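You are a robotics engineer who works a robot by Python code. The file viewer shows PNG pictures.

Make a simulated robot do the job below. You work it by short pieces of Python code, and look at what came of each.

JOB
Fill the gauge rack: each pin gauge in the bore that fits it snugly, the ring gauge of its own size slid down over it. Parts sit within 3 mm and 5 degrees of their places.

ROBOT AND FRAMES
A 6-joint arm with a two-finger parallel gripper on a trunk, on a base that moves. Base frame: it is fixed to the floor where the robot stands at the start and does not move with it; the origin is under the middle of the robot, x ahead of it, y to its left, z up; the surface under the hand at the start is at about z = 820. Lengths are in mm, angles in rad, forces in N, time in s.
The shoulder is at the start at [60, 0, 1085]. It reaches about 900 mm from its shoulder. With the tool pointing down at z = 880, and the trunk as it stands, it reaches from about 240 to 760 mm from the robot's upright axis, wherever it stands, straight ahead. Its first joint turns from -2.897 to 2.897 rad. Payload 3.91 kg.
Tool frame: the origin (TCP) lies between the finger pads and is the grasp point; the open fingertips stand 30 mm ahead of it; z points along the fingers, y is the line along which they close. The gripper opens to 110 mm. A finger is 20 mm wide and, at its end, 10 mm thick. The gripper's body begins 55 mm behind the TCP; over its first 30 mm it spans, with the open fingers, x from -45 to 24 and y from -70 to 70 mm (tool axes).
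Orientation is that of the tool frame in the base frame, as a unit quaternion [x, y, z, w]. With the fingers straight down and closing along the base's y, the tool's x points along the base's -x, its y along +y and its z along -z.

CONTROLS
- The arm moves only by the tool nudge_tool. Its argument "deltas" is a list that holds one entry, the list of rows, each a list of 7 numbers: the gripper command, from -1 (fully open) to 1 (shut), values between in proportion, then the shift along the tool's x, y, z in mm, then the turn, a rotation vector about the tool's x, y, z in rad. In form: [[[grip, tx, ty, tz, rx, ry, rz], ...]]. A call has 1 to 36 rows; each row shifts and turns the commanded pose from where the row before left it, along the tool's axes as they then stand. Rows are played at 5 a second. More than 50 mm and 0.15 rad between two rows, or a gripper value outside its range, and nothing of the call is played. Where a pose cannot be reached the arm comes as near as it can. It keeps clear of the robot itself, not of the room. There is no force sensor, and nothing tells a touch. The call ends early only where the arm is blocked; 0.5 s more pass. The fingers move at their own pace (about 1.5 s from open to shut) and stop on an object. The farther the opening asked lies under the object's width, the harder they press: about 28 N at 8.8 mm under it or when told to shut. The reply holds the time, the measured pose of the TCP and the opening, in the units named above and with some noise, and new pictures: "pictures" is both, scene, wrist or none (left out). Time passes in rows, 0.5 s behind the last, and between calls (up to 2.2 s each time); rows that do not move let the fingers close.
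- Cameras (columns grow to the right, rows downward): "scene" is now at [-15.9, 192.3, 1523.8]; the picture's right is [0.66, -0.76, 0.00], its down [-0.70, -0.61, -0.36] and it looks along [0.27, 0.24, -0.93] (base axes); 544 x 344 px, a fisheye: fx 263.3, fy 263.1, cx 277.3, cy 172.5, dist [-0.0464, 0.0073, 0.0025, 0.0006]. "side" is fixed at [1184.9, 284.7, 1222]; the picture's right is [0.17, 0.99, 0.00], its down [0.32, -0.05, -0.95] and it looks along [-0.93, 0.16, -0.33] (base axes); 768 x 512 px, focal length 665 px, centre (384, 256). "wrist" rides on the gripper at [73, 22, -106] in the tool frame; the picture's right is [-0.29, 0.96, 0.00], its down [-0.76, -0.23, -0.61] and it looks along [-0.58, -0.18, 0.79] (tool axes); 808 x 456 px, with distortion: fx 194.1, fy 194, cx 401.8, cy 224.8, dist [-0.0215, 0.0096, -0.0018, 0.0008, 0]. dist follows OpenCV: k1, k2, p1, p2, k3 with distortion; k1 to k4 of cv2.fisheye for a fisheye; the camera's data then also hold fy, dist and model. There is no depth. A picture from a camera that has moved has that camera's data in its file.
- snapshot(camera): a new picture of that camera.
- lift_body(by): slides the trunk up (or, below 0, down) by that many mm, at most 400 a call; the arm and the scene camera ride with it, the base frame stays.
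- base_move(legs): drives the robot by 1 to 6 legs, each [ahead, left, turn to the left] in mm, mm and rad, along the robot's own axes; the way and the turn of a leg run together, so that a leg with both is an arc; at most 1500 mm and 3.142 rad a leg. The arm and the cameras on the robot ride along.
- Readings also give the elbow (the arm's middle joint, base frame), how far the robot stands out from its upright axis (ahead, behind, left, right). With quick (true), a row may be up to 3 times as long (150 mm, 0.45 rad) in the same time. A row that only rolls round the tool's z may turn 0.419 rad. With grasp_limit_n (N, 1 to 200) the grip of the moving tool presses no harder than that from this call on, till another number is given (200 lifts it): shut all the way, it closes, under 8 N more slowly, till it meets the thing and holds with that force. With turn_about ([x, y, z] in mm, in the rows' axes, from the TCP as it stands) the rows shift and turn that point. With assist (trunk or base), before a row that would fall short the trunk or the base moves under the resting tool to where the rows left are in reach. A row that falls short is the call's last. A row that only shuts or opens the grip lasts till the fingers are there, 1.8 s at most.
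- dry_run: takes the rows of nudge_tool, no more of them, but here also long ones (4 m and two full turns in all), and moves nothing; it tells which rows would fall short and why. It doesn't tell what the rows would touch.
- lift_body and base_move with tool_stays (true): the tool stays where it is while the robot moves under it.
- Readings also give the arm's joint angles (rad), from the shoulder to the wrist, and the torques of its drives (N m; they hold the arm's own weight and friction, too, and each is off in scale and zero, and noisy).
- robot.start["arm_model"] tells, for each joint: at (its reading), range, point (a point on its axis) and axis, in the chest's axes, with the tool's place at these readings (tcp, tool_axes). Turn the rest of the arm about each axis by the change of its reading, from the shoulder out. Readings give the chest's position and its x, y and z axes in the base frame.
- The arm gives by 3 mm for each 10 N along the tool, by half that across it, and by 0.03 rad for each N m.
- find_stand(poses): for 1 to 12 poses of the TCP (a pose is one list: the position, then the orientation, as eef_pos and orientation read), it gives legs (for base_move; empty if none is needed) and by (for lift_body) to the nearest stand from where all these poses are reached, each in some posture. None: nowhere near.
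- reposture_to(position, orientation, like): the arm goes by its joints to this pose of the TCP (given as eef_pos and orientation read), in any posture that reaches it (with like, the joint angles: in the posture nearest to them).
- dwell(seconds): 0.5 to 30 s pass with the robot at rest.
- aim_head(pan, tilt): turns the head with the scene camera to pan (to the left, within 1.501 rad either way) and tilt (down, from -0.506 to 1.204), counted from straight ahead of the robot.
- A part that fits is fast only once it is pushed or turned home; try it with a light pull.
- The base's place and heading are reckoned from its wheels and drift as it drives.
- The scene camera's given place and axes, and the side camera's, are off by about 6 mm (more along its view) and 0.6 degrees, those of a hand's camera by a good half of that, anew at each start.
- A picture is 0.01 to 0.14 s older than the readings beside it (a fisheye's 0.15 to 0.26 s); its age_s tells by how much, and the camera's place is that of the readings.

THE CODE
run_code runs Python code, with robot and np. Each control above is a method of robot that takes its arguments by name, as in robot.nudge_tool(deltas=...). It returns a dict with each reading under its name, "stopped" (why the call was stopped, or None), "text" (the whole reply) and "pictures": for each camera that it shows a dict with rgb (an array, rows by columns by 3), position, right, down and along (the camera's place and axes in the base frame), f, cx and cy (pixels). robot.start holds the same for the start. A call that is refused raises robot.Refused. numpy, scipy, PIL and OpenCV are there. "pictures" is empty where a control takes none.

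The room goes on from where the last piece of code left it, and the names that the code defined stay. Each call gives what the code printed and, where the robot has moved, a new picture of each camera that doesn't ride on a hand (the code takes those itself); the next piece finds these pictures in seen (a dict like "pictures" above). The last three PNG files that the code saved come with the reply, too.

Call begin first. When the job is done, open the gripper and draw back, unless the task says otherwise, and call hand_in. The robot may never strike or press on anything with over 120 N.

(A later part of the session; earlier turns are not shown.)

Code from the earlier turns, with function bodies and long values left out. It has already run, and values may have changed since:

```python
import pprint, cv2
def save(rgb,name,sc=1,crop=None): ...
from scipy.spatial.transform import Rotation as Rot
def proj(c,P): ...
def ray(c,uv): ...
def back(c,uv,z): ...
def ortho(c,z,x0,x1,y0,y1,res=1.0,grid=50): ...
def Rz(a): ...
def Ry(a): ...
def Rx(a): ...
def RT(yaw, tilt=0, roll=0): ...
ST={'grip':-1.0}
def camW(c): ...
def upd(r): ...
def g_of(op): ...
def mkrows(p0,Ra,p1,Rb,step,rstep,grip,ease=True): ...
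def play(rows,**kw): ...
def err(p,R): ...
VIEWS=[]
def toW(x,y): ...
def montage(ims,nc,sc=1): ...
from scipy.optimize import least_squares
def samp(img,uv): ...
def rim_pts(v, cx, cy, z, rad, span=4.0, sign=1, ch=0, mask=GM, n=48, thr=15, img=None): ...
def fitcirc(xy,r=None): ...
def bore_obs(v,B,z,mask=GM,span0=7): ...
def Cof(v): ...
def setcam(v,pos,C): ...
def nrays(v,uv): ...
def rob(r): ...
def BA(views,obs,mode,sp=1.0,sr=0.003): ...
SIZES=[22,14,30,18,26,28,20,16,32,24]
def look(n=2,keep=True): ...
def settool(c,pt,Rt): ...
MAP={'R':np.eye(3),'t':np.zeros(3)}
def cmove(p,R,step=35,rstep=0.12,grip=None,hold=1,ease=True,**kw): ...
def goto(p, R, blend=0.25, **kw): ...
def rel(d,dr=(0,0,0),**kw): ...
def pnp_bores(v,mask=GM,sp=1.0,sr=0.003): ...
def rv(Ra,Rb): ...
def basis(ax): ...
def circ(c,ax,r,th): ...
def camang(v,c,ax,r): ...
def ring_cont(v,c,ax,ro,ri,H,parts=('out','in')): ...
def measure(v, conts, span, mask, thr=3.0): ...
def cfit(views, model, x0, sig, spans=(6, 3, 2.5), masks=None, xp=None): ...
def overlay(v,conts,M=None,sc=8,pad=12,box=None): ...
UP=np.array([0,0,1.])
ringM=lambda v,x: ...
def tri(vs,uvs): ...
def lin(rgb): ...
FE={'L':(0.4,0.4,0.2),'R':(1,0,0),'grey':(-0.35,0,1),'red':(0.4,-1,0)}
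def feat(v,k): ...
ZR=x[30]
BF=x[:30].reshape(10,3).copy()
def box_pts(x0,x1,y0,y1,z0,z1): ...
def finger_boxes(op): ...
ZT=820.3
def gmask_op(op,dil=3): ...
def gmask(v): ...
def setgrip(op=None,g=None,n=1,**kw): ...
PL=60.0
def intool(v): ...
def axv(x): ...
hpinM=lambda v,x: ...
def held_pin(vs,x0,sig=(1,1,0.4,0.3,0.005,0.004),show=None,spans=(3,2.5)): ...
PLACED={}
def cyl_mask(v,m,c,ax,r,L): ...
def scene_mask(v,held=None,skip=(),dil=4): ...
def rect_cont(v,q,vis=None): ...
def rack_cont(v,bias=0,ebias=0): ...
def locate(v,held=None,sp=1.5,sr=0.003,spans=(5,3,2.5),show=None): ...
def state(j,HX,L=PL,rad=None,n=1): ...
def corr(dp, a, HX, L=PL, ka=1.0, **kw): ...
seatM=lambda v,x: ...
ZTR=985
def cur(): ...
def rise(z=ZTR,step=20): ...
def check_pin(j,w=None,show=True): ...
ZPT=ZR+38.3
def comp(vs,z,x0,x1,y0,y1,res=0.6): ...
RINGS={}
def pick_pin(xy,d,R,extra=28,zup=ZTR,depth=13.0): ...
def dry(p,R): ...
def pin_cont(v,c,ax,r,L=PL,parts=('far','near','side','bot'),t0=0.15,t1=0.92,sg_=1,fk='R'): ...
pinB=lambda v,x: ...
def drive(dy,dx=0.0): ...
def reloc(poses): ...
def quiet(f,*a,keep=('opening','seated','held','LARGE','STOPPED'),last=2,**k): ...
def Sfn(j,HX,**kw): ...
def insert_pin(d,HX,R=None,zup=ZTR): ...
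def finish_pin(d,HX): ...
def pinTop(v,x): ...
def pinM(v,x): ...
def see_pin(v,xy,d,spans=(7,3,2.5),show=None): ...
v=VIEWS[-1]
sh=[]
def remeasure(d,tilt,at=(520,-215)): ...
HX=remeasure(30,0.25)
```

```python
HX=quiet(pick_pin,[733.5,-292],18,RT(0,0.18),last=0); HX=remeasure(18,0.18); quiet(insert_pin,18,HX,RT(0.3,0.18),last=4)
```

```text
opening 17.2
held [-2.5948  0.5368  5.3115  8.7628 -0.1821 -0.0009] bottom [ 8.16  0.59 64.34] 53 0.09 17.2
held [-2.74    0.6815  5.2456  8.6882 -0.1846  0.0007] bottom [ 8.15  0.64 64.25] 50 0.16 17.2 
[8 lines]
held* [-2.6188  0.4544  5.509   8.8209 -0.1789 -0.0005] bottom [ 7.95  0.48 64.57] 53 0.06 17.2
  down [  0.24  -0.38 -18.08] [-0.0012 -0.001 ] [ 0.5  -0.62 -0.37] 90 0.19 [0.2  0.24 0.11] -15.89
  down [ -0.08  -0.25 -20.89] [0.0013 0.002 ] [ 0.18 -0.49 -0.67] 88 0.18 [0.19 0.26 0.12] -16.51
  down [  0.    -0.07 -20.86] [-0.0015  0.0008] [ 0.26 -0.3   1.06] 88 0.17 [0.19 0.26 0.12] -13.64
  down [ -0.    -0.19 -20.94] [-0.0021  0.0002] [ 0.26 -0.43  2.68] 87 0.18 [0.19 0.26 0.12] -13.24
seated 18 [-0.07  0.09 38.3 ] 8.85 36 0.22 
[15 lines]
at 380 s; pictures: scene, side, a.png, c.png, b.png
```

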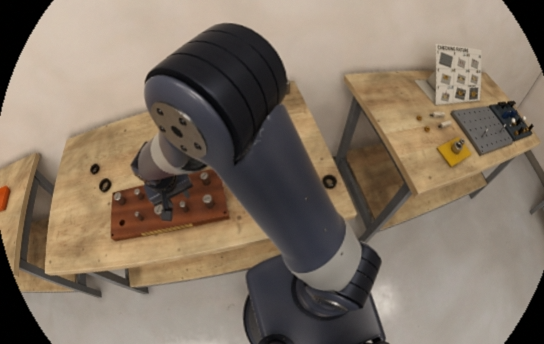

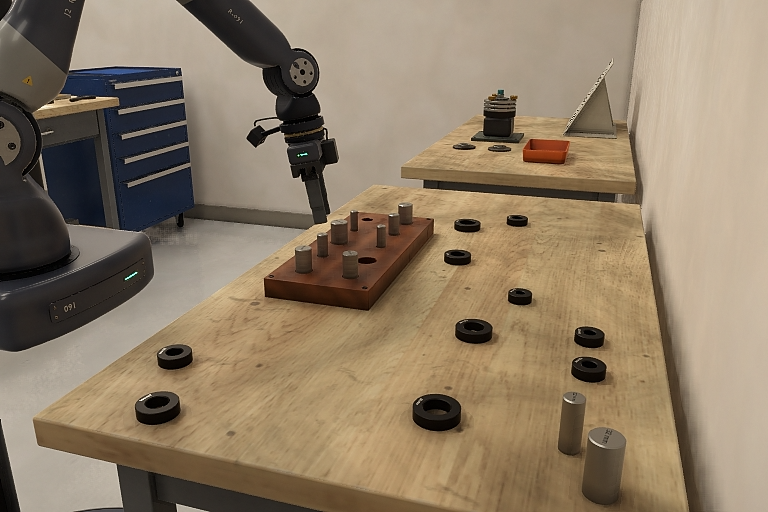

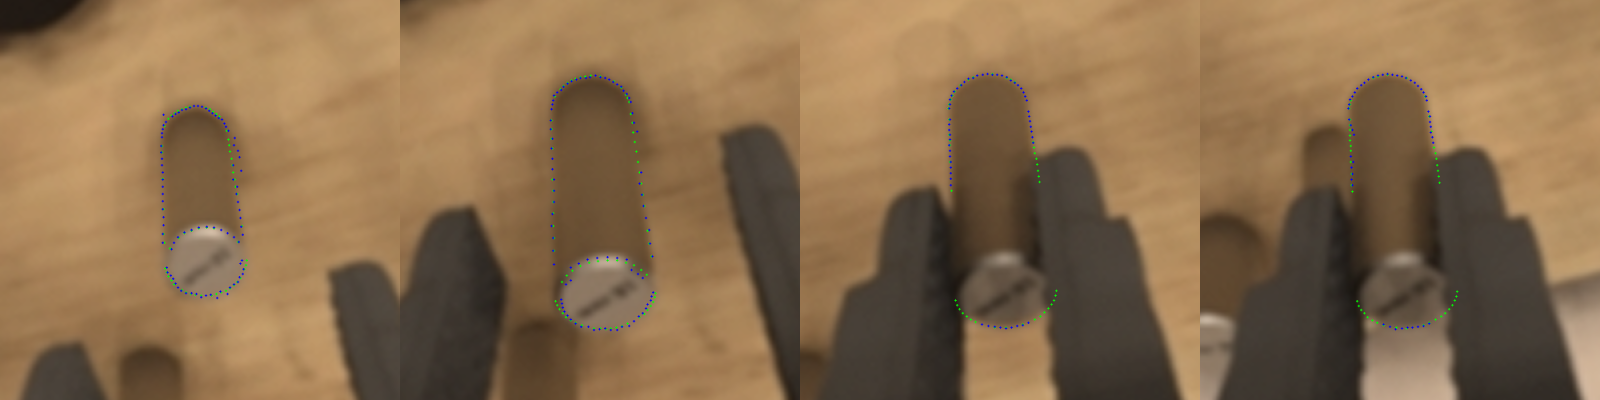

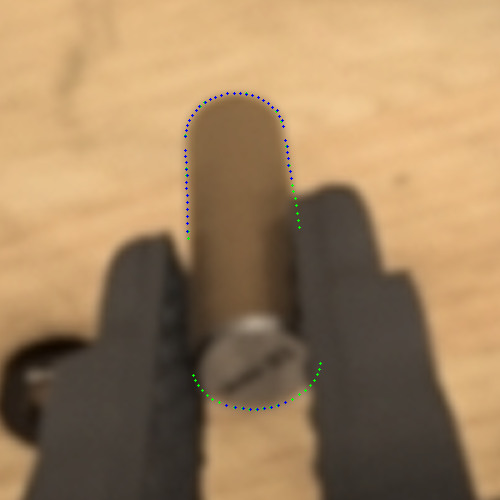

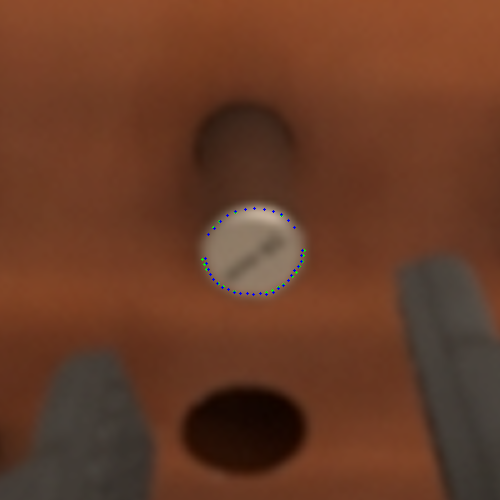

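```python
def top_cont(v,x): return pin_cont(v,x[:3],UP,x[3],L=38,parts=('far','near'),sg_=-1,fk='grey')
TOPS={}
def locate(v,held=None,sp=1.5,sr=0.003,spans=(5,3,2.5),show=None,skip=(),use_tops=True):
    d=np.zeros(8); feat(v,'R'); feat(v,'G'); feat(v,'grey')
    def cam(d): return settool(v,v['p']+d[:3],Rot.from_rotvec(d[3:6]*1e-3).as_matrix()@v['R'])
    for span in spans:
        w=cam(d); M=measure(w,rack_cont(w,d[6],d[7]),span,scene_mask(w,held),thr=1.5); tc=[]
        if use_tops:
            for j,x in TOPS.items():
                dd=w['position']-x[:3]
                if j not in skip and dd[2]>0.42*np.linalg.norm(dd): tc+=top_cont(w,x)
            M+=measure(w,tc,span,scene_mask(w,held,skip=range(10)),thr=2.0)
        def f(d):
            w2=cam(d); rc=rack_cont(w,d[6],d[7]); res=[rob(((proj(w2,ct[0][i])-u)*nn).sum(1)/0.3)*(1 if k<len(rc) else 0.7) for k,(ct,(i,u,nn,g)) in enumerate(zip(rc+tc,M))]
            return np.concatenate(res+[d[:3]/sp,d[3:6]*1e-3/sr,d[6:]/0.1])
        o=least_squares(f,d); d=o.x
    w=cam(d); r=o.fun[:-8]; cov=np.linalg.inv(o.jac.T@o.jac)
    w['loc']=dict(d=d.round(2),n=len(r),rms=round(float(np.sqrt(np.mean(r**2))*0.3),2),sd=np.sqrt(np.diag(cov))[:6].round(2))
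    if show is not None:
        im=cv2.resize(v['rgb'][:300],None,fx=2,fy=2,interpolation=cv2.INTER_CUBIC)
        for m in M:
            for u in m[1]: cv2.circle(im,tuple(((u+0.25)*2).round().astype(int).tolist()),1,(0,255,255),-1)
        show.append(im)
    return w
def rack_views(poses,grip=-1.0):
    out=[]
    for p,R in poses:
        goto(p,R,grip=grip); w=locate(look(),use_tops=False); print(w['loc']); out.append(w)
    return out
def map_tops(ws,js,zfree=True):
    for j in js:
        vs=[w for w in ws if (w['position']-[*BF[j,:2],ZPT])[2]>0.55*np.linalg.norm(w['position']-[*BF[j,:2],ZPT])]
        x,inf=cfit(vs,top_cont,[*BF[j,:2],ZPT,SIZES[j]/2-0.1],[2,2,3 if zfree else 0.05,.3],spans=(4,3,2.5)); TOPS[j]=x
        print(SIZES[j],(x[:3]-[*BF[j,:2],ZR]).round(2),(2*x[3]).round(2),inf['n'],inf['rms'])
rise()
RV=rack_views([([450,20,985],RT(0)),([450,125,1000],RT(0)),([450,200,985],RT(0.3)),([430,190,985],RT(1.4)),([430,60,985],RT(1.4)),([420,60,990],RT(-1.0)),([420,170,990],RT(-0.8))])
map_tops(RV,list(PLACED))
sh=[]
for w in RV: print(locate(w,show=sh)['loc'])
save(sh[1],'a.png')
```

```text
{'d': array([-1.18, -0.35, -0.77, -1.22,  1.27, -0.87,  0.03, -0.1 ]), 'n': 168, 'rms': 0.16, 'sd': array([0.28, 0.13, 0.21, 0.61, 1.8 , 0.4 ])}
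{'d': array([-0.54, -0.32, -0.14, -1.64,  0.71,  0.34, -0.  , -0.08]), 'n': 223, 'rms': 0.2, 'sd': array([0.24, 0.18, 0.11, 0.68, 1.38, 0.27])}
{'d': array([ 0.21,  1.08, -0.21, -2.02,  0.05,  1.43,  0.01, -0.09]), 'n': 256, 'rms': 0.15, 'sd': array([0.17, 0.14, 0.12, 0.54, 1.1 , 0.16])}
{'d': array([-0.59, -1.04,  0.66,  0.28, -0.17,  0.05, -0.02,  0.15]), 'n': 164, 'rms': 0.27, 'sd': array([0.31, 0.25, 0.13, 1.23, 1.93, 0.52])}
{'d': array([-0.99, -0.88, -0.4 , -4.62, -1.51,  1.21,  0.  ,  0.04]), 'n': 133, 'rms': 0.21, 'sd': array([0.37, 0.27, 0.25, 1.56, 2.29, 0.72])}
{'d': array([-0.14, -0.77, -0.57,  1.22, -2.33,  2.91,  0.03, -0.06]), 'n': 146, 'rms': 0.18, 'sd': array([0.39, 0.23, 0.26, 1.1 , 2.34, 0.58])}
{'d': array([-0.12, -0.53, -0.1 ,  1.98,  0.66,  2.74,  0.02,  0.07]), 'n': 178, 'rms': 0.19, 'sd': array([0.32, 0.2 , 0.18, 1.07, 2.03, 0.35])}
16 [ 0.21 -0.1  37.63] 15.46 252 0.26
24 [ 0.26  0.42 37.87] 23.54 172 0.3
26 [ 0.47  0.34 38.41] 24.9 172 0.42
20 [-0.24  0.22 37.57] 19.61 180 0.27
14 [ 0.19 -0.02 36.96] 12.62 146 0.26
28 [ 0.05  0.22 37.41] 27.68 158 0.3
30 [ 0.4   0.12 38.07] 28.47 245 0.36
18 [ 0.34  0.18 37.59] 16.82 180 0.32
{'d': array([-0.08, -0.06, -0.09,  0.25, -0.66,  0.42,  0.04, -0.14]), 'n': 420, 'rms': 0.2, 'sd': array([0.11, 0.06, 0.09, 0.36, 0.78, 0.25])}
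{'d': array([ 0.12, -0.21, -0.04,  0.8 ,  0.75,  0.3 ,  0.  , -0.11]), 'n': 511, 'rms': 0.2, 'sd': array([0.12, 0.08, 0.07, 0.38, 0.76, 0.22])}
{'d': array([ 0.11, -0.15,  0.06,  0.55,  0.63, -0.11,  0.01, -0.09]), 'n': 521, 'rms': 0.24, 'sd': array([0.1 , 0.07, 0.07, 0.34, 0.67, 0.15])}
{'d': array([-0.3 ,  0.41,  0.07, -1.75, -1.92, -0.  ,  0.01,  0.18]), 'n': 344, 'rms': 0.21, 'sd': array([0.14, 0.11, 0.09, 0.7 , 0.95, 0.4 ])}
{'d': array([-0.19,  0.11,  0.11, -0.9 , -1.19, -0.63,  0.01,  0.11]), 'n': 306, 'rms': 0.2, 'sd': array([0.15, 0.13, 0.11, 0.94, 1.  , 0.46])}
{'d': array([ 0.23,  0.1 ,  0.05, -0.  ,  1.31, -0.26,  0.02, -0.07]), 'n': 317, 'rms': 0.18, 'sd': array([0.15, 0.12, 0.14, 0.85, 0.99, 0.45])}
{'d': array([ 0.06, -0.03, -0.02,  0.26,  0.33,  0.07,  0.02,  0.07]), 'n': 358, 'rms': 0.18, 'sd': array([0.15, 0.11, 0.1 , 0.71, 1.01, 0.31])}
at 399 s; pictures: scene, side, a.png
```

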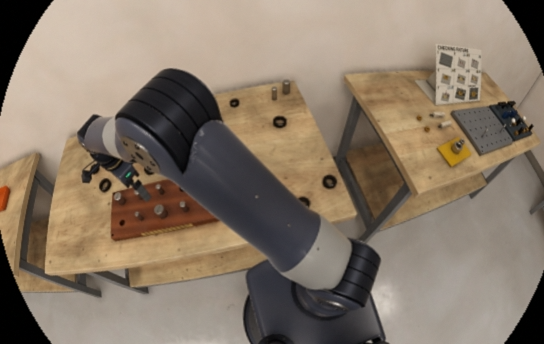

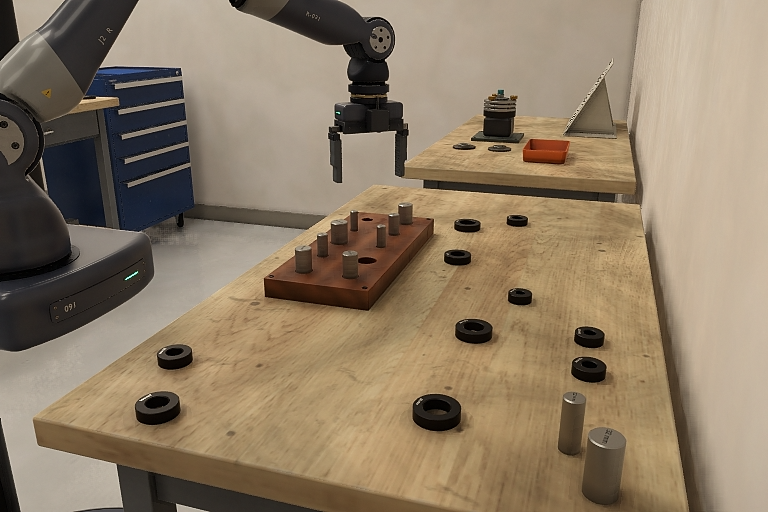

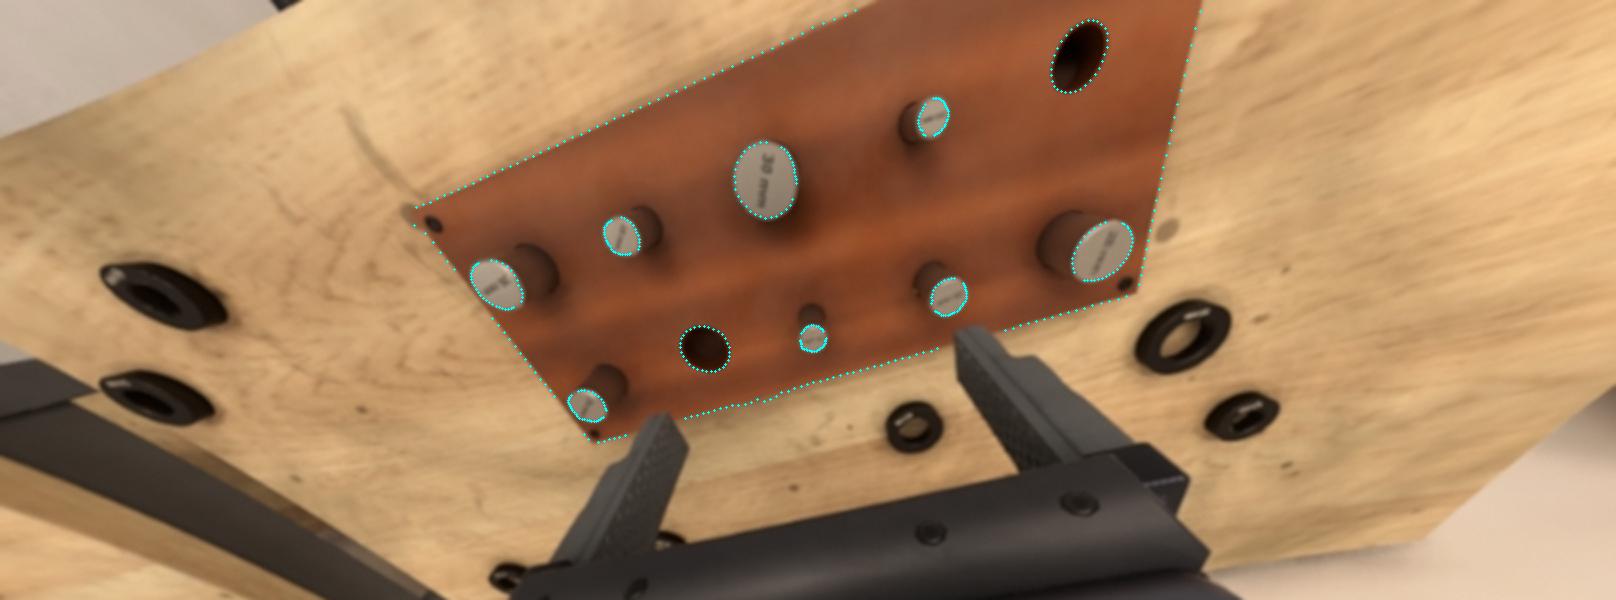

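```python
goto([520,-100,1000],RT(0,0.2)); HX=quiet(pick_pin,[804,-329.3],22,RT(-0.15,0.45),extra=24,last=8); HX=remeasure(22,0.45)
```

```text
see [ 804.71 -328.29  880.11   10.83] 87 0.34 [0.08, 1.225, 0.0, 0.618, -0.038, 0.848, 0.087]
see [ 803.93 -328.6   879.93   10.69] 84 0.39 [-0.69  0.08  1.  ]
err [-0.5  -0.03 -0.36] [-0.2  0.5  2.5] 52 0.13
opening 21.2
c0 [-5.06 -0.12  6.4 ] [-0.4825 -0.0003 -1.    ]
held [-5.3929  0.5441  6.7851 10.6807 -0.48    0.0016] bottom [20.57  0.46 60.88] 62 0.12 21.2
held [-5.3824  0.4017  6.8572 10.7039 -0.4783  0.001 ] bottom [20.51  0.35 60.98] 60 0.17 21.2 
[7 lines]
held* [-5.4961  0.385   6.9602 10.7552 -0.479  -0.0001] bottom [20.43  0.39 61.07] 62 0.08 21.2
at 417 s; pictures: scene, side, a.png, c.png
```

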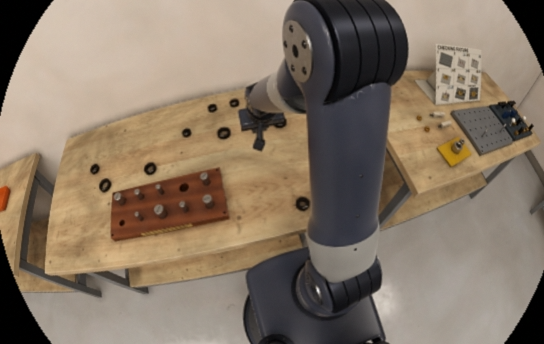

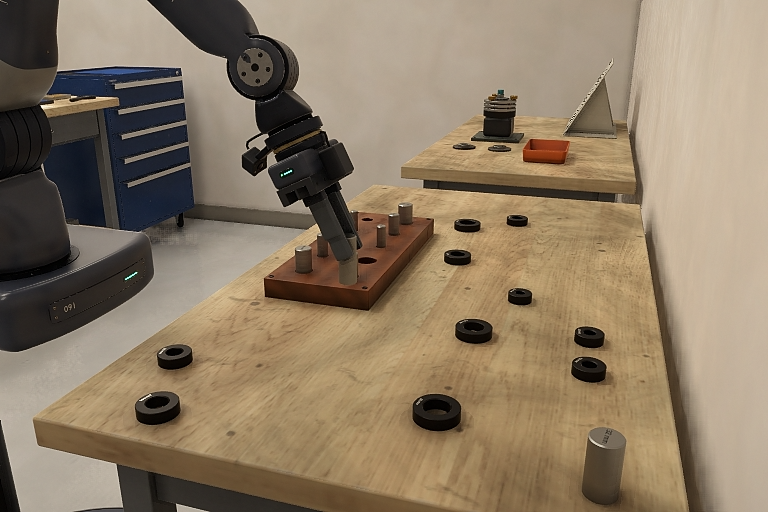

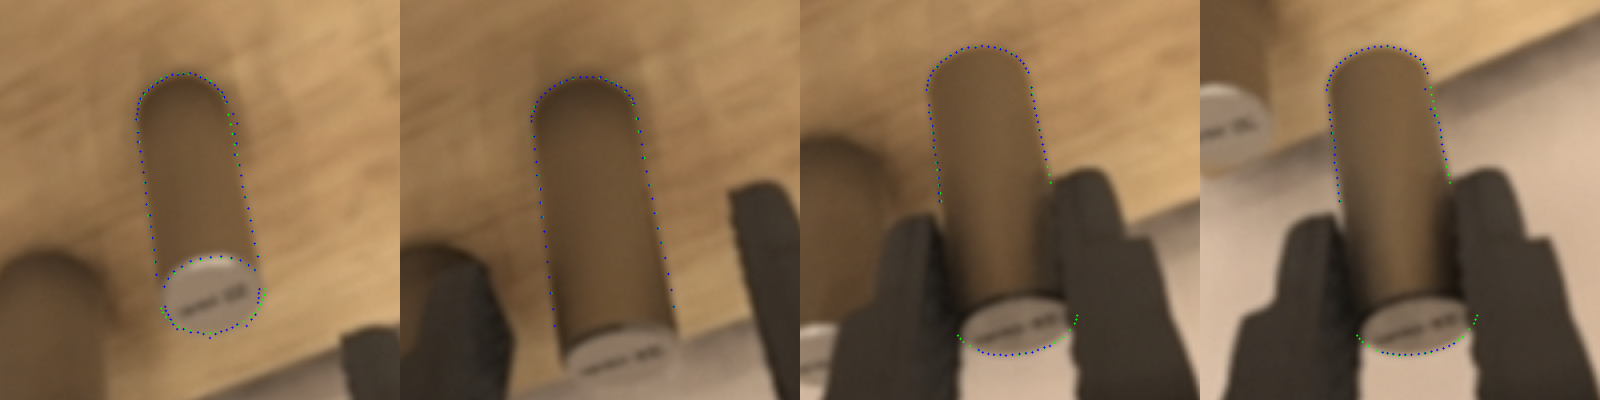

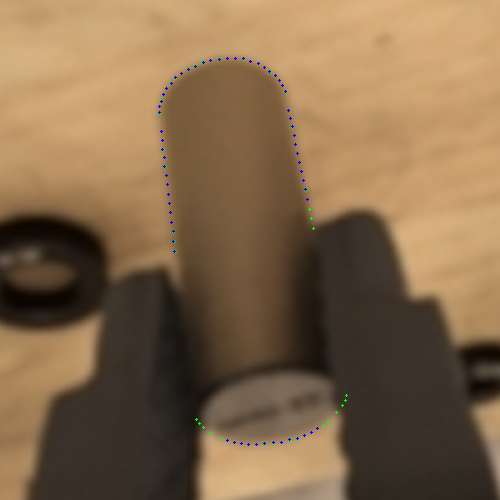

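```python
R=RT(1.6,0.45); dry([380,270,ZTR],R); goto([440,50,ZTR+10],RT(0.8,0.45)); quiet(insert_pin,22,HX,R,last=20)
```

```text
every row is in reach
  down [ 0.01 -0.45 -1.02] [-0.0049  0.0019] [ 0.6  -2.71  2.38] 158 0.38 [0.1  0.08 0.1 ] -18.31
  down [ 0.1  -0.34 -1.06] [-0.0042  0.0028] [ 0.7  -2.92  2.74] 160 0.39 [0.1  0.08 0.1 ] -18.43
  down [-0.02 -0.45 -0.99] [-0.0049  0.0022] [ 0.65 -3.27  3.21] 158 0.37 [0.1  0.08 0.1 ] -18.45
LARGE lag at rim, retry
low [-0.42  2.09  3.67] [ 0.001  -0.0011] [ 0.24 -0.72  0.26] 172 0.37 [0.1  0.08 0.1 ] -21.33
low [0.5  1.43 2.3 ] [-0.0001 -0.0011] [ 0.96 -0.34 -0.53] 164 0.38 [0.1  0.08 0.1 ] -21.41
low [-0.67  0.52  2.64] [-0.0012 -0.0013] [ 0.03 -0.54 -0.29] 159 0.36 [0.1  0.08 0.1 ] -21.67
low [-0.67 -0.43  2.15] [ 0.0001 -0.0005] [-0.3  -1.23 -0.71] 160 0.36 [0.1  0.08 0.1 ] -22.03
low [1.31 0.58 1.92] [-0.0014 -0.0011] [ 1.34 -0.43 -1.12] 160 0.36 [0.1  0.08 0.1 ] -21.43
low [-0.51 -0.9   2.46] [-0.0011 -0.0005] [ 0.18 -1.62 -0.86] 156 0.34 [0.09 0.08 0.1 ] -22.11
  down [0.17 0.45 1.21] [-0.001 -0.001] [ 0.66 -0.63  0.38] 159 0.36 [0.1  0.08 0.1 ] -21.77
  down [-0.19 -0.74 -1.25] [-0.0022 -0.0001] [ 0.37 -1.64  0.43] 161 0.38 [0.1  0.08 0.1 ] -20.17
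  down [-0.11 -1.18 -5.21] [-0.0066  0.0015] [ 0.44 -2.08 -1.04] 156 0.38 [0.1  0.08 0.1 ] -21.69
  down [-0.13 -1.11 -8.84] [-0.0073  0.0016] [ 0.42 -2.01  0.34] 152 0.39 [0.08 0.08 0.1 ] -21.41
  down [ -0.12  -0.27 -15.63] [-0.013   0.0011] [ 0.43 -1.17 -1.46] 148 0.39 [0.08 0.09 0.1 ] -21.69
  down [ -0.26  -1.15 -17.07] [-0.0099 -0.0002] [ 0.29 -2.05 -0.39] 113 0.38 [0.08 0.08 0.11] -21.01
  down [  0.28  -0.46 -18.56] [0.0037 0.0035] [ 0.84 -1.36  0.62] 96 0.27 [0.07 0.07 0.1 ] -21.47
  down [  0.04  -0.1  -21.57] [-0.0106  0.0041] [ 0.6 -1.  -0.7] 117 0.41 [0.08 0.08 0.11] -21.25
  down [ -0.2   -1.17 -21.41] [-0.0064 -0.0002] [ 0.36 -2.07  1.16] 114 0.34 [0.09 0.07 0.09] -21.17
  down [ -0.07  -0.84 -21.32] [-0.0044  0.0007] [ 0.49 -1.74  2.95] 118 0.39 [0.1  0.09 0.1 ] -17.26
seated 22 [-0.01 -0.76 38.3 ] 11.06 22 0.11 
[31 lines]
at 446 s; pictures: scene, side, b.png
```

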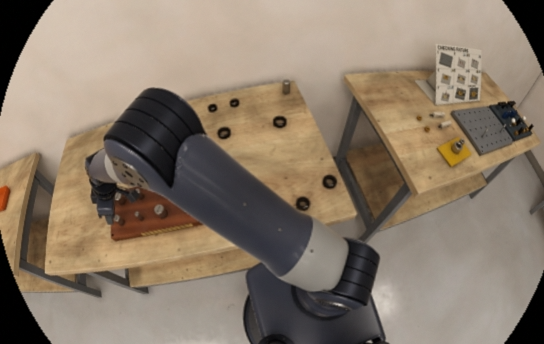

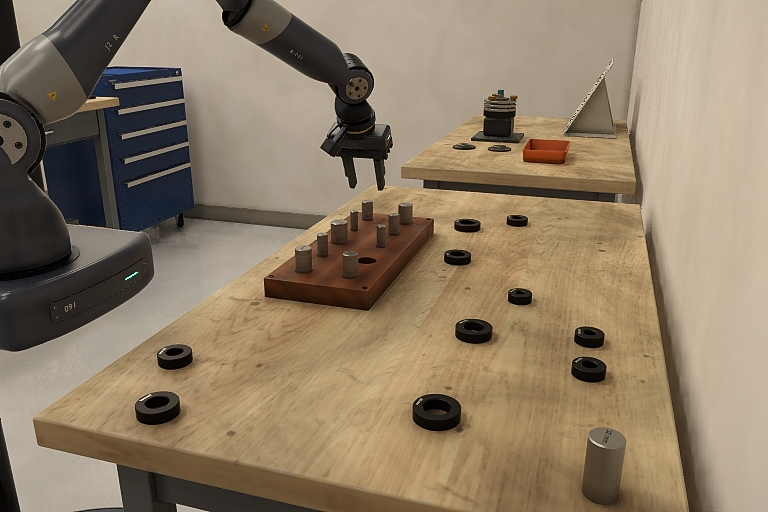

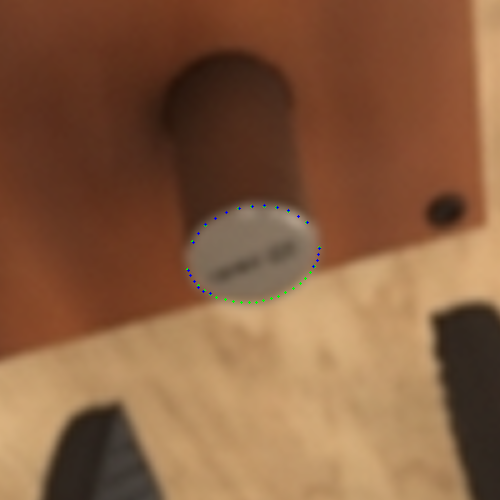

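```python
rise(1000); goto([440,50,1000],RT(0.8,0.45)); goto([560,-200,1000],RT(0,0.57))
R=RT(-0.15,0.57); dry([824,-388,ZTR],R)
HX=quiet(pick_pin,[834,-388.5],32,R,extra=28,last=8); HX=remeasure(32,0.57)
```

```text
every row is in reach
see [ 834.69 -387.5   880.27   15.71] 52 0.3 [0.161, 1.288, 0.0, 0.534, 0.007, 0.745, -0.017]
see [ 834.97 -387.36  880.25   15.66] 52 0.31 [0.54 1.78 0.2 ]
err [-1.2  -0.11  1.37] [ 5.7 -2.2  1.4] 51 0.28
err [ 1.38 -0.09 -0.8 ] [ 7.5 -2.   1.7] 50 0.29
err [-0.84  0.2   0.1 ] [ 6.1 -2.8  2. ] 51 0.24
opening 31.6
c0 [-6.33  0.05  6.52] [-0.6435  0.0077 -1.    ]
held [-6.802   0.4972  7.5034 15.5654 -0.6399 -0.0023] bottom [25.54  0.61 58.04] 68 0.19 31.6
held [-7.0342  0.4946  7.8386 15.663  -0.6379 -0.0003] bottom [25.23  0.51 58.42] 63 0.13 31.6 
[9 lines]
held* [-7.0862  0.5457  7.8757 15.6756 -0.6398 -0.0008] bottom [25.25  0.59 58.42] 68 0.12 31.6
at 469 s; pictures: scene, side, a.png, c.png
```

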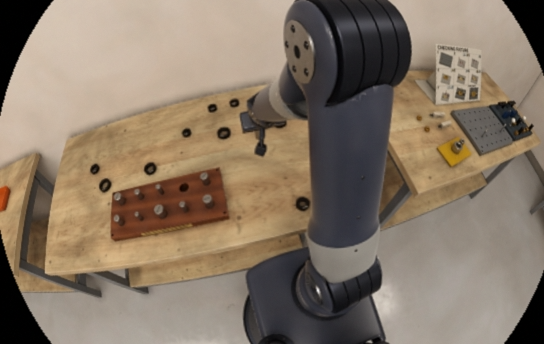

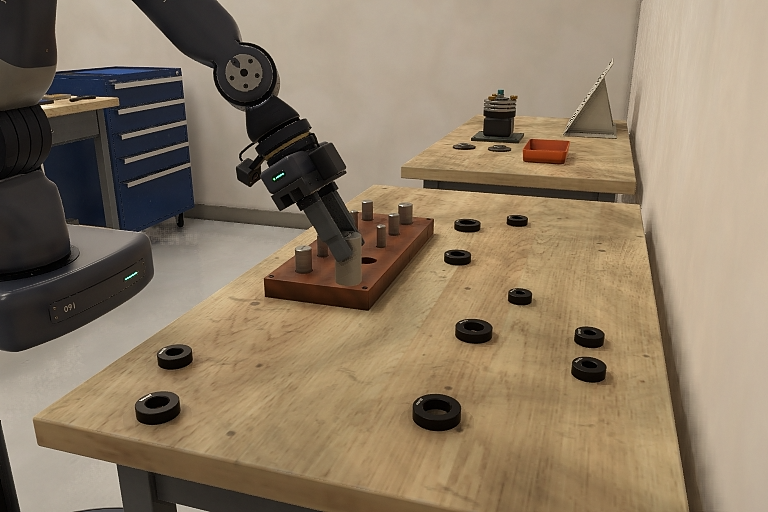

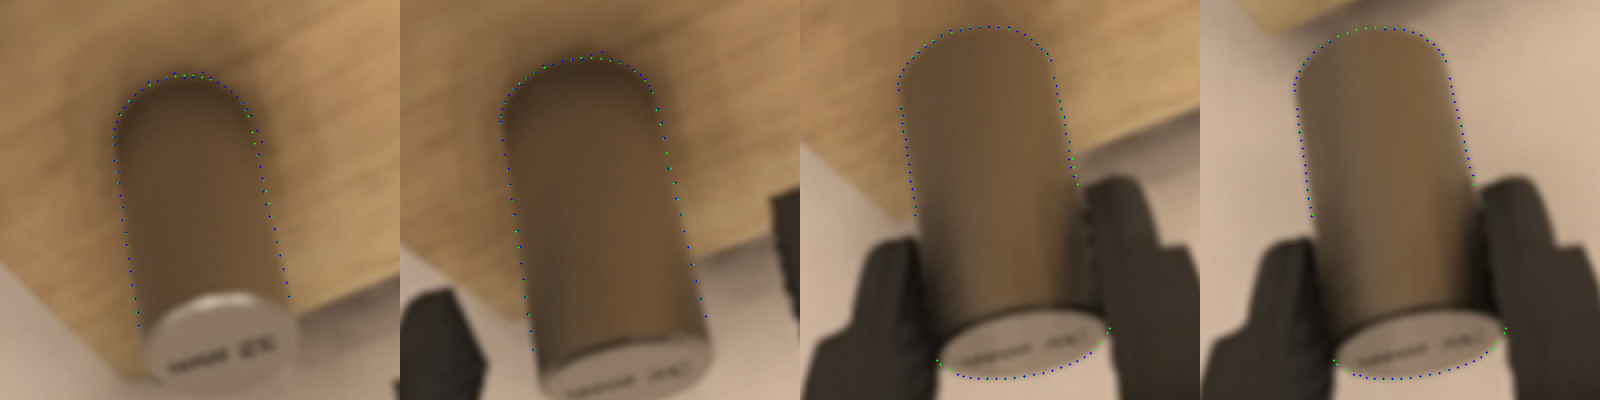

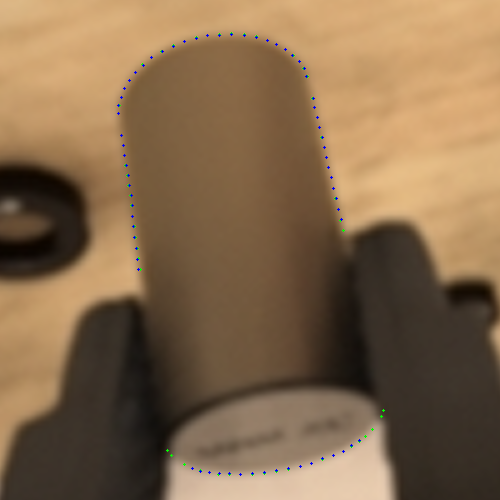

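```python
def put_down(xy,HX,R,L,w):
    bt=HX[:3]-axv(HX)*L; tgt=lambda gap: np.array([*xy,ZT+gap])-R@bt
    goto([*tgt(0)[:2],cur()[0][2]],R); goto(tgt(15),R,step=20); goto(tgt(4),R,step=5)
    zb=lambda: (MAP['R']@(ST['p']+ST['R']@bt)+MAP['t'])[2]-ZT
    t0=ST['r']['joint torques'][1]; z0=zb(); cz=0
    for i in range(8):
        rel([0,0,-1.3]); cz-=1.3; t=ST['r']['joint torques'][1]; print('put',round(zb(),2),round(z0+cz,2),t)
        if (t-t0>2.5 and zb()<2) or z0+cz<-2.5: break
    rel([0,0,0.8]); setgrip(w+6); setgrip(w+28); rel([0,0,50],step=12)
put_down([540,-215],HX,RT(0,0.57),PL,32)
HX=quiet(pick_pin,[540,-215],32,RT(0),last=8); HX=remeasure(32,0); quiet(insert_pin,32,HX,RT(0.2),last=14)
```

```text
put 3.05 1.75 -17.02
put 2.65 0.45 -16.77
put 0.25 -0.85 -16.68
put -0.45 -2.15 -17.15
put -0.42 -3.45 -16.05
see [ 539.71 -215.08  880.12   15.5 ] 87 0.4 [-0.103, 0.768, 0.0, 1.456, 0.005, 0.915, 0.101]
see [ 539.41 -213.8   880.07   15.48] 87 0.41 [-0.54  1.23  0.22]
err [ 0.31  0.3  -2.09] [ 1.7 -0.6 -1. ] 85 0.48
err [ 0.39 -0.46  0.64] [ 2.6 -1.1 -0.7] 82 0.51
opening 31.3
c0 [-0.39 -0.48  4.36] [-0.0011  0.0026 -1.    ]
held [-0.6187  0.3966  4.3877 15.706  -0.0004 -0.002 ] bottom [-0.59  0.52 64.39] 51 0.12 31.3
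held [-0.5908  0.3416  4.5321 15.722   0.0031 -0.0016] bottom [-0.77  0.44 64.53] 51 0.1 31.3 
[8 lines]
held* [-0.7247  0.3253  4.5059 15.768   0.0017 -0.0014] bottom [-0.82  0.41 64.51] 51 0.21 31.3
high [ 1.56 -0.61 16.7 ] [-0.0012  0.0007] [ 1.12 -0.48 -1.28] 397 0.31 [0.06 0.04 0.06] -20.28
mid [-0.82 -0.73  9.77] [-0.0011  0.0013] [-0.17 -1.03 -0.51] 382 0.33 [0.06 0.04 0.06] -19.99
low [-0.53 -0.51  3.08] [-0.0007  0.0011] [-0.37 -1.25 -0.93] 377 0.34 [0.05 0.04 0.06] -20.63
low [ 0.03 -0.38  3.26] [-0.0006  0.0012] [-0.08 -1.37 -0.46] 376 0.34 [0.05 0.04 0.06] -19.82
  down [-0.52 -0.23  0.78] [-0.0006  0.0017] [-0.62 -1.38 -0.44] 373 0.33 [0.05 0.04 0.05] -20.03
  down [-0.04 -0.3  -1.94] [0.0003 0.0015] [-0.34 -1.53 -0.66] 368 0.33 [0.05 0.04 0.06] -20.08
  down [-0.16 -0.17 -4.09] [-0.0014  0.0016] [-0.46 -1.4  -0.31] 367 0.34 [0.05 0.04 0.05] -20.29
  down [ 0.4  -0.1  -8.35] [-0.0011  0.0021] [ 0.09 -1.33  0.43] 356 0.35 [0.05 0.04 0.06] -20.66
  down [  0.46  -0.27 -14.86] [-0.0004  0.0023] [ 0.16 -1.51 -1.08] 327 0.35 [0.05 0.04 0.06] -21.18
  down [  0.25   0.08 -15.6 ] [-0.0012  0.0044] [-0.06 -1.15  0.69] 323 0.35 [0.05 0.04 0.05] -20.32
  down [  0.14   0.08 -18.33] [-0.0007  0.0063] [-0.16 -1.16  0.45] 314 0.33 [0.04 0.04 0.05] -20.32
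  down [  0.3    0.06 -21.  ] [-0.0006  0.0052] [ 0.   -1.18  0.28] 300 0.34 [0.04 0.04 0.05] -20.46
  down [  0.27   0.02 -21.34] [-0.0014  0.0064] [-0.04 -1.21  1.64] 300 0.33 [0.04 0.04 0.05] -18.87
seated 32 [-0.01  0.17 38.3 ] 15.9 36 0.24 
[14 lines]
at 511 s; pictures: scene, side, a.png, c.png, b.png
```

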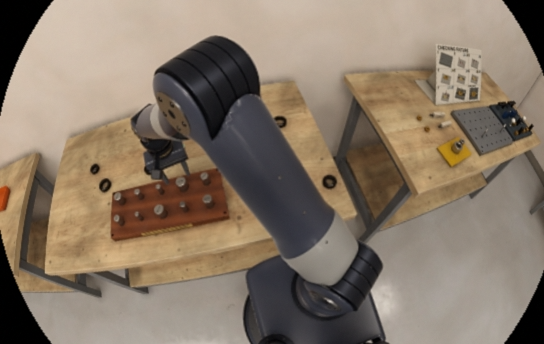

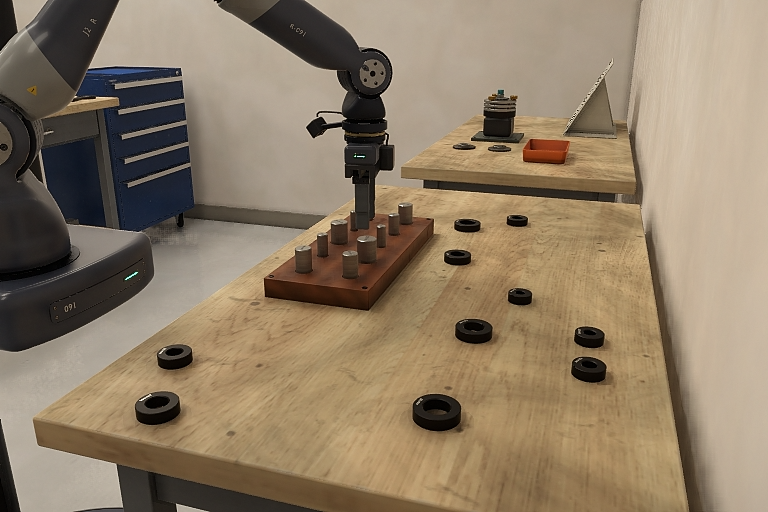

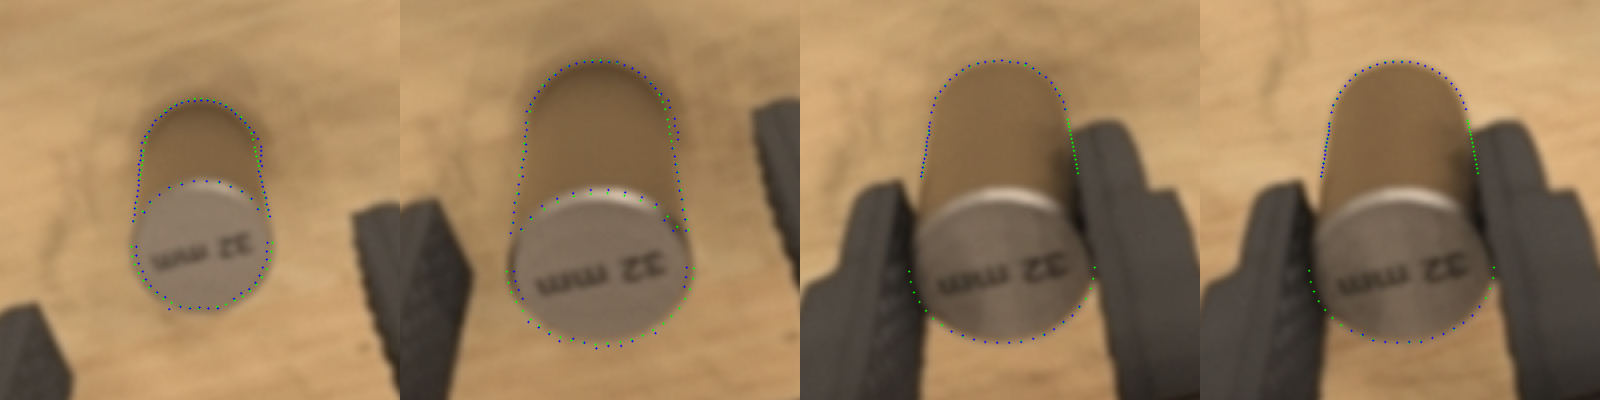

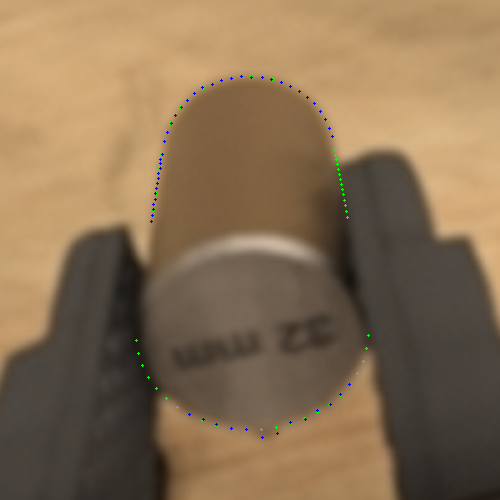

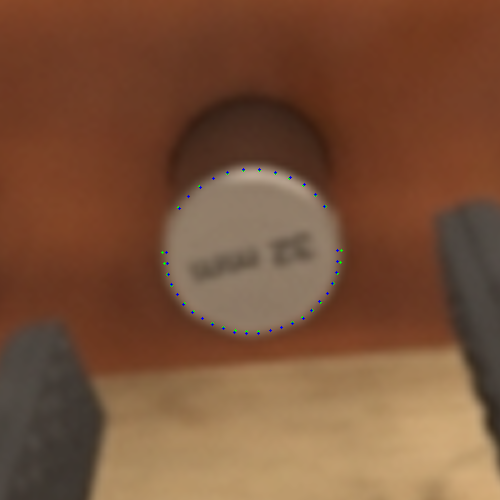

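```python
rise(960)
RV2=rack_views([([458,50,945],RT(0)),([458,-26,945],RT(0)),([440,125,950],RT(0)),([458,201,950],RT(0.3)),([420,230,960],RT(1.2)),([420,100,950],RT(1.5)),([420,0,950],RT(0.8)),([420,40,950],RT(-1.2))])
def mk(kind):
    def tc(v,x,bias=0):
        if kind=='old': return pin_cont(v,x[:3],UP,x[3]+bias,L=38,parts=('far','near'),sg_=-1,fk='grey')
        P,n=circ(x[:3]-UP*0.6,UP,x[3]+bias,np.linspace(0,2*np.pi,36,endpoint=False)); return [(P,n,np.cross(UP,n),kind,-1)]
    return tc
FE['B']=(0,0,1); FE['g2']=(-0.45,0,1)
for kind in ('old','grey','B'):
    tc=mk(kind); D=[]
    for j in range(10):
        for k,w in enumerate(RV2):
            c=np.array([*BF[j,:2],ZR+38]); dd=w['position']-c
            if dd[2]<0.6*np.linalg.norm(dd): continue
            x,inf=cfit([w],tc,[*c,SIZES[j]/2-0.4],[2,2,0,1],spans=(4,3))
            if inf['n']>=32: D.append([j,k,*(x[:2]-c[:2]),x[3]-SIZES[j]/2,inf['rms'],*(-dd[:2]/dd[2])])
    D=np.array(D); res=D[:,2:4].copy()
    for j in range(10): res[D[:,0]==j]-=res[D[:,0]==j].mean(0)
    u=D[:,6:8].copy()
    for j in range(10): u[D[:,0]==j]-=u[D[:,0]==j].mean(0)
    k=(res*u).sum()/(u*u).sum()
    print(kind,len(D),'scatter',res.std(0).round(2),'radius bias',D[:,4].mean().round(2),D[:,4].std().round(2),'rms',D[:,5].mean().round(2),'dz',round(k,2),'after',(res-k*u).std(0).round(2))
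```

```text
{'d': array([ 0.07,  0.54, -0.43, -2.8 ,  1.47, -0.63,  0.  , -0.14]), 'n': 118, 'rms': 0.15, 'sd': array([0.22, 0.22, 0.18, 0.8 , 1.68, 0.41])}
{'d': array([ 0.06, -0.1 ,  0.25,  0.06,  1.14,  2.36,  0.  , -0.  ]), 'n': 103, 'rms': 0.09, 'sd': array([0.34, 0.18, 0.26, 1.78, 2.56, 1.06])}
{'d': array([-0.12,  0.15, -0.53, -2.57, -0.53,  0.64,  0.  , -0.12]), 'n': 127, 'rms': 0.18, 'sd': array([0.2 , 0.26, 0.13, 0.9 , 1.46, 0.33])}
{'d': array([ 0.01, -0.91, -0.06, -2.2 ,  0.53,  1.29,  0.  ,  0.  ]), 'n': 107, 'rms': 0.1, 'sd': array([0.28, 0.46, 0.3 , 1.86, 1.81, 1.12])}
{'d': array([-1.06,  0.18,  0.22, -1.7 , -0.45, -0.13,  0.  , -0.  ]), 'n': 116, 'rms': 0.16, 'sd': array([0.34, 0.3 , 0.29, 1.2 , 2.5 , 0.64])}
{'d': array([-0.44, -0.  ,  0.03, -2.33,  0.22,  1.96,  0.  , -0.  ]), 'n': 79, 'rms': 0.2, 'sd': array([0.39, 1.5 , 0.27, 1.5 , 2.9 , 0.8 ])}
{'d': array([-0.07,  0.14, -0.1 , -2.05, -0.68,  0.62,  0.  , -0.01]), 'n': 138, 'rms': 0.17, 'sd': array([0.27, 0.17, 0.28, 1.17, 2.25, 0.25])}
{'d': array([ 0.06, -0.41,  0.27, -1.96, -1.06,  0.63,  0.  , -0.  ]), 'n': 81, 'rms': 0.21, 'sd': array([0.36, 0.42, 0.26, 1.44, 2.69, 0.71])}
old 37 scatter [0.21 0.3 ] radius bias -0.38 0.31 rms 0.28 dz 0.26 after [0.21 0.29]
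grey 38 scatter [0.18 0.32] radius bias -0.67 0.28 rms 0.26 dz 0.11 after [0.17 0.32]
B 36 scatter [0.21 0.27] radius bias -0.57 0.31 rms 0.25 dz 0.13 after [0.21 0.27]
at 530 s; pictures: scene, side
```

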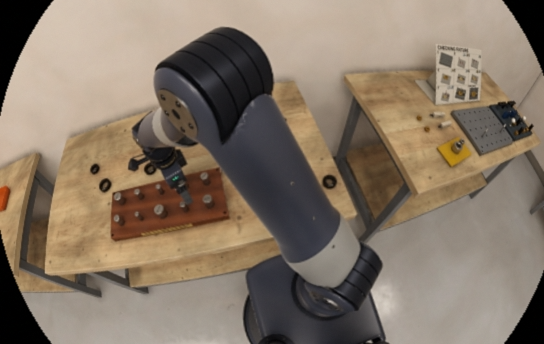

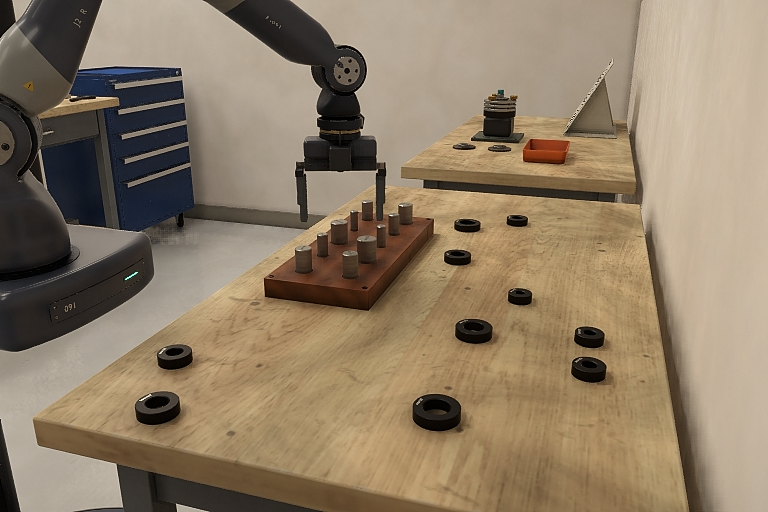

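```python
ZPT=ZR+38.0
top_cont=mk('grey')
def locate(v,held=None,sp=1.5,sr=0.003,spans=(5,3,2.5),show=None,skip=(),use_tops=True):
    d=np.zeros(18); feat(v,'R'); feat(v,'G'); feat(v,'grey')
    def cam(d): return settool(v,v['p']+d[:3],Rot.from_rotvec(d[3:6]*1e-3).as_matrix()@v['R'])
    for span in spans:
        w=cam(d); M=measure(w,rack_cont(w,d[6],d[7]),span,scene_mask(w,held),thr=1.5); js=[]
        if use_tops:
            js=[j for j,x in TOPS.items() if j not in skip and (w['position']-x[:3])[2]>0.5*np.linalg.norm(w['position']-x[:3])]
            M+=measure(w,[top_cont(w,TOPS[j],d[8+j])[0] for j in js],span,scene_mask(w,held,skip=range(10)),thr=2.0)
        def f(d):
            w2=cam(d); rc=rack_cont(w,d[6],d[7])+[top_cont(w,TOPS[j],d[8+j])[0] for j in js]
            res=[rob(((proj(w2,ct[0][i])-u)*nn).sum(1)/0.3) for ct,(i,u,nn,g) in zip(rc,M)]
            return np.concatenate(res+[d[:3]/sp,d[3:6]*1e-3/sr,d[6:8]/0.1,d[8:]/0.25])
        o=least_squares(f,d); d=o.x
    w=cam(d); r=o.fun[:-18]; cov=np.linalg.inv(o.jac.T@o.jac)
    w['loc']=dict(d=d[:8].round(2),n=len(r),rms=round(float(np.sqrt(np.mean(r**2))*0.3),2),sd=np.sqrt(np.diag(cov))[:6].round(2))
    if show is not None:
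        im=cv2.resize(v['rgb'][:300],None,fx=2,fy=2,interpolation=cv2.INTER_CUBIC)
        for m in M:
            for u in m[1]: cv2.circle(im,tuple(((u+0.25)*2).round().astype(int).tolist()),1,(0,255,255),-1)
        show.append(im)
    return w
def top_xy(w,j,mask=None):
    c=np.array([*BF[j,:2],ZPT]); return cfit([w],top_cont,[*c,SIZES[j]/2-0.6],[2,2,0,0.5],spans=(4,3),masks=None if mask is None else [mask])
def remap(ws,js=range(10),pr=True):
    for j in js:
        D=[]
        for w in ws:
            c=np.array([*BF[j,:2],ZPT]); dd=w['position']-c
            if dd[2]<0.62*np.linalg.norm(dd): continue
            x,inf=top_xy(w,j)
            if inf['n']>=31 and inf['rms']<0.4: D.append(x)
        D=np.array(D); TOPS[j]=D.mean(0)
        if pr: print(SIZES[j],len(D),(TOPS[j][:2]-BF[j,:2]).round(2),D[:,:2].std(0).round(2),(TOPS[j][3]-SIZES[j]/2).round(2))
remap(RV2,pr=False)
for it in range(2):
    WS=[locate(w) for w in RV2]; remap(WS,pr=it==1)
print([(w['loc']['n'],w['loc']['rms']) for w in WS])
RH=13.5
def ringF(v,x): return ring_cont(v,x[:3],UP,x[3],x[4],x[5])
def see_ring(v,xy,d,spans=(7,3,2.5),show=None):
    x0=np.array([xy[0],xy[1],ZT+RH,d/2+11,d/2+0.35,RH]); x=x0
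    outer=lambda v,x: ring_cont(v,x[:3],UP,x[3],x[4],x[5],parts=('out',))
    x,inf=cfit([v],outer,x0,[10,10,0,0,0,0],spans=spans[:-1])
    x,inf=cfit([v],ringF,x,[10,10,0.3,1.0,1.0,0.4],spans=spans[-1:]*2,xp=x0)
    if show is not None: show.append(overlay(v,ringF(v,x),inf['M'][0],sc=4,box=50))
    return x,inf
ZRT=965
def ring_approach(xy,d,R,clear=2.2,xo=0.0):
    sh=[]; xy=np.array(xy,float); OD=d+22
    # the pad's lowest corner stays 'clear' above the bench; the ring's axis meets the tip edge at tool x = xo
    tip=lambda x: R@np.array([x,0,30.]); low=min(tip(10)[2],tip(-10)[2])
    off=np.array([-tip(xo)[0],-tip(xo)[1],clear-low]); T=lambda xy,h: np.array([*xy,ZT])+off+[0,0,h]
    rise(ZRT); goto([*T(xy,0)[:2],max(ZRT,cur()[0][2])],R,grip=g_of(OD+30)); goto(T(xy,50),R)
    v=look(); x,inf=see_ring(v,xy,d,spans=(10,6,3,2.5),show=sh); print('see',x.round(2),inf['n'],inf['rms'],ST['r']['joint angles'])
    if inf['n']<40 or inf['rms']>0.5 or abs(2*x[3]-OD)>0.9: save(montage(sh,3),'a.png'); save(v['rgb'],'b.png',2); raise RuntimeError('ring fit')
    xy=x[:2]; goto(T(xy,22),R,step=15); v=look(); x,inf=see_ring(v,xy,d,spans=(4,3,2.5),show=sh); e=T(x[:2],22)-v['p']; print('see',x.round(2),inf['n'],inf['rms'],e.round(2))
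    if np.linalg.norm(e[:2])>5 or inf['n']<40 or inf['rms']>0.5: save(v['rgb'],'b.png',2); raise RuntimeError('off')
    xy=x[:2]; goto(T(xy,3),R,step=8)
    for i in range(5):
        v0=look(); x,inf=see_ring(v0,xy,d,spans=(4,3,2.5)); e=T(x[:2],0)-v0['p']; print('err',e.round(2),rv(v0['R'],R).round(1),x[2:].round(2),inf['n'],inf['rms'])
        if np.hypot(*e[:2])<1.0 and abs(e[2])<1.0: break
        rel(e*0.75)
    sh.append(overlay(v0,ringF(v0,x),inf['M'][0],sc=4)); save(montage(sh,4),'a.png')
    ST['c0']=(v0['R'].T@(x[:3]-v0['p']),v0['R'].T@UP); ST['sh']=sh; print('c0',ST['c0'][0].round(2),ST['c0'][1].round(4))
goto([430,-200,ZRT],RT(-0.3)); ring_approach(RINGS[24],24,RT(-0.3))
```

```text
22 1 [0.07 0.53] [0. 0.] -1.15
14 2 [ 0.33 -0.  ] [0.02 0.04] -0.9
30 3 [0.31 0.62] [0.01 0.07] -0.94
18 5 [0.3  0.71] [0.04 0.06] -0.94
26 3 [0.25 0.12] [0.18 0.26] -0.74
28 2 [0.1  0.07] [0.02 0.04] -0.35
20 3 [-0.29  0.16] [0.11 0.06] -0.4
16 5 [0.36 0.19] [0.08 0.08] -0.45
32 5 [0.37 0.65] [0.14 0.17] -0.46
24 3 [0.33 0.59] [0.08 0.19] -0.5
[(368, 0.3), (312, 0.25), (414, 0.31), (421, 0.36), (321, 0.21), (245, 0.21), (267, 0.21), (287, 0.26)]
see [ 377.46 -401.45  833.78   23.01   12.1    13.12] 85 0.18 [0.4, 0.599, 0.0, 1.943, -0.003, 0.602, -0.101]
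see [ 378.59 -400.72  833.77   22.93   12.2    13.05] 85 0.15 [-0.2   1.57  0.05]
err [-0.87  0.27 -2.26] [-2.8 -1.1 -1.8] [833.75  22.69  12.1   12.79] 84 0.13
err [ 0.17 -0.38 -0.94] [-2.4 -0.8 -1.6] [833.76  22.87  12.21  12.82] 86 0.15
c0 [-0.24 -0.27 19.69] [-0.0015 -0.0021 -1.    ]
at 540 s; pictures: scene, side, a.png
```

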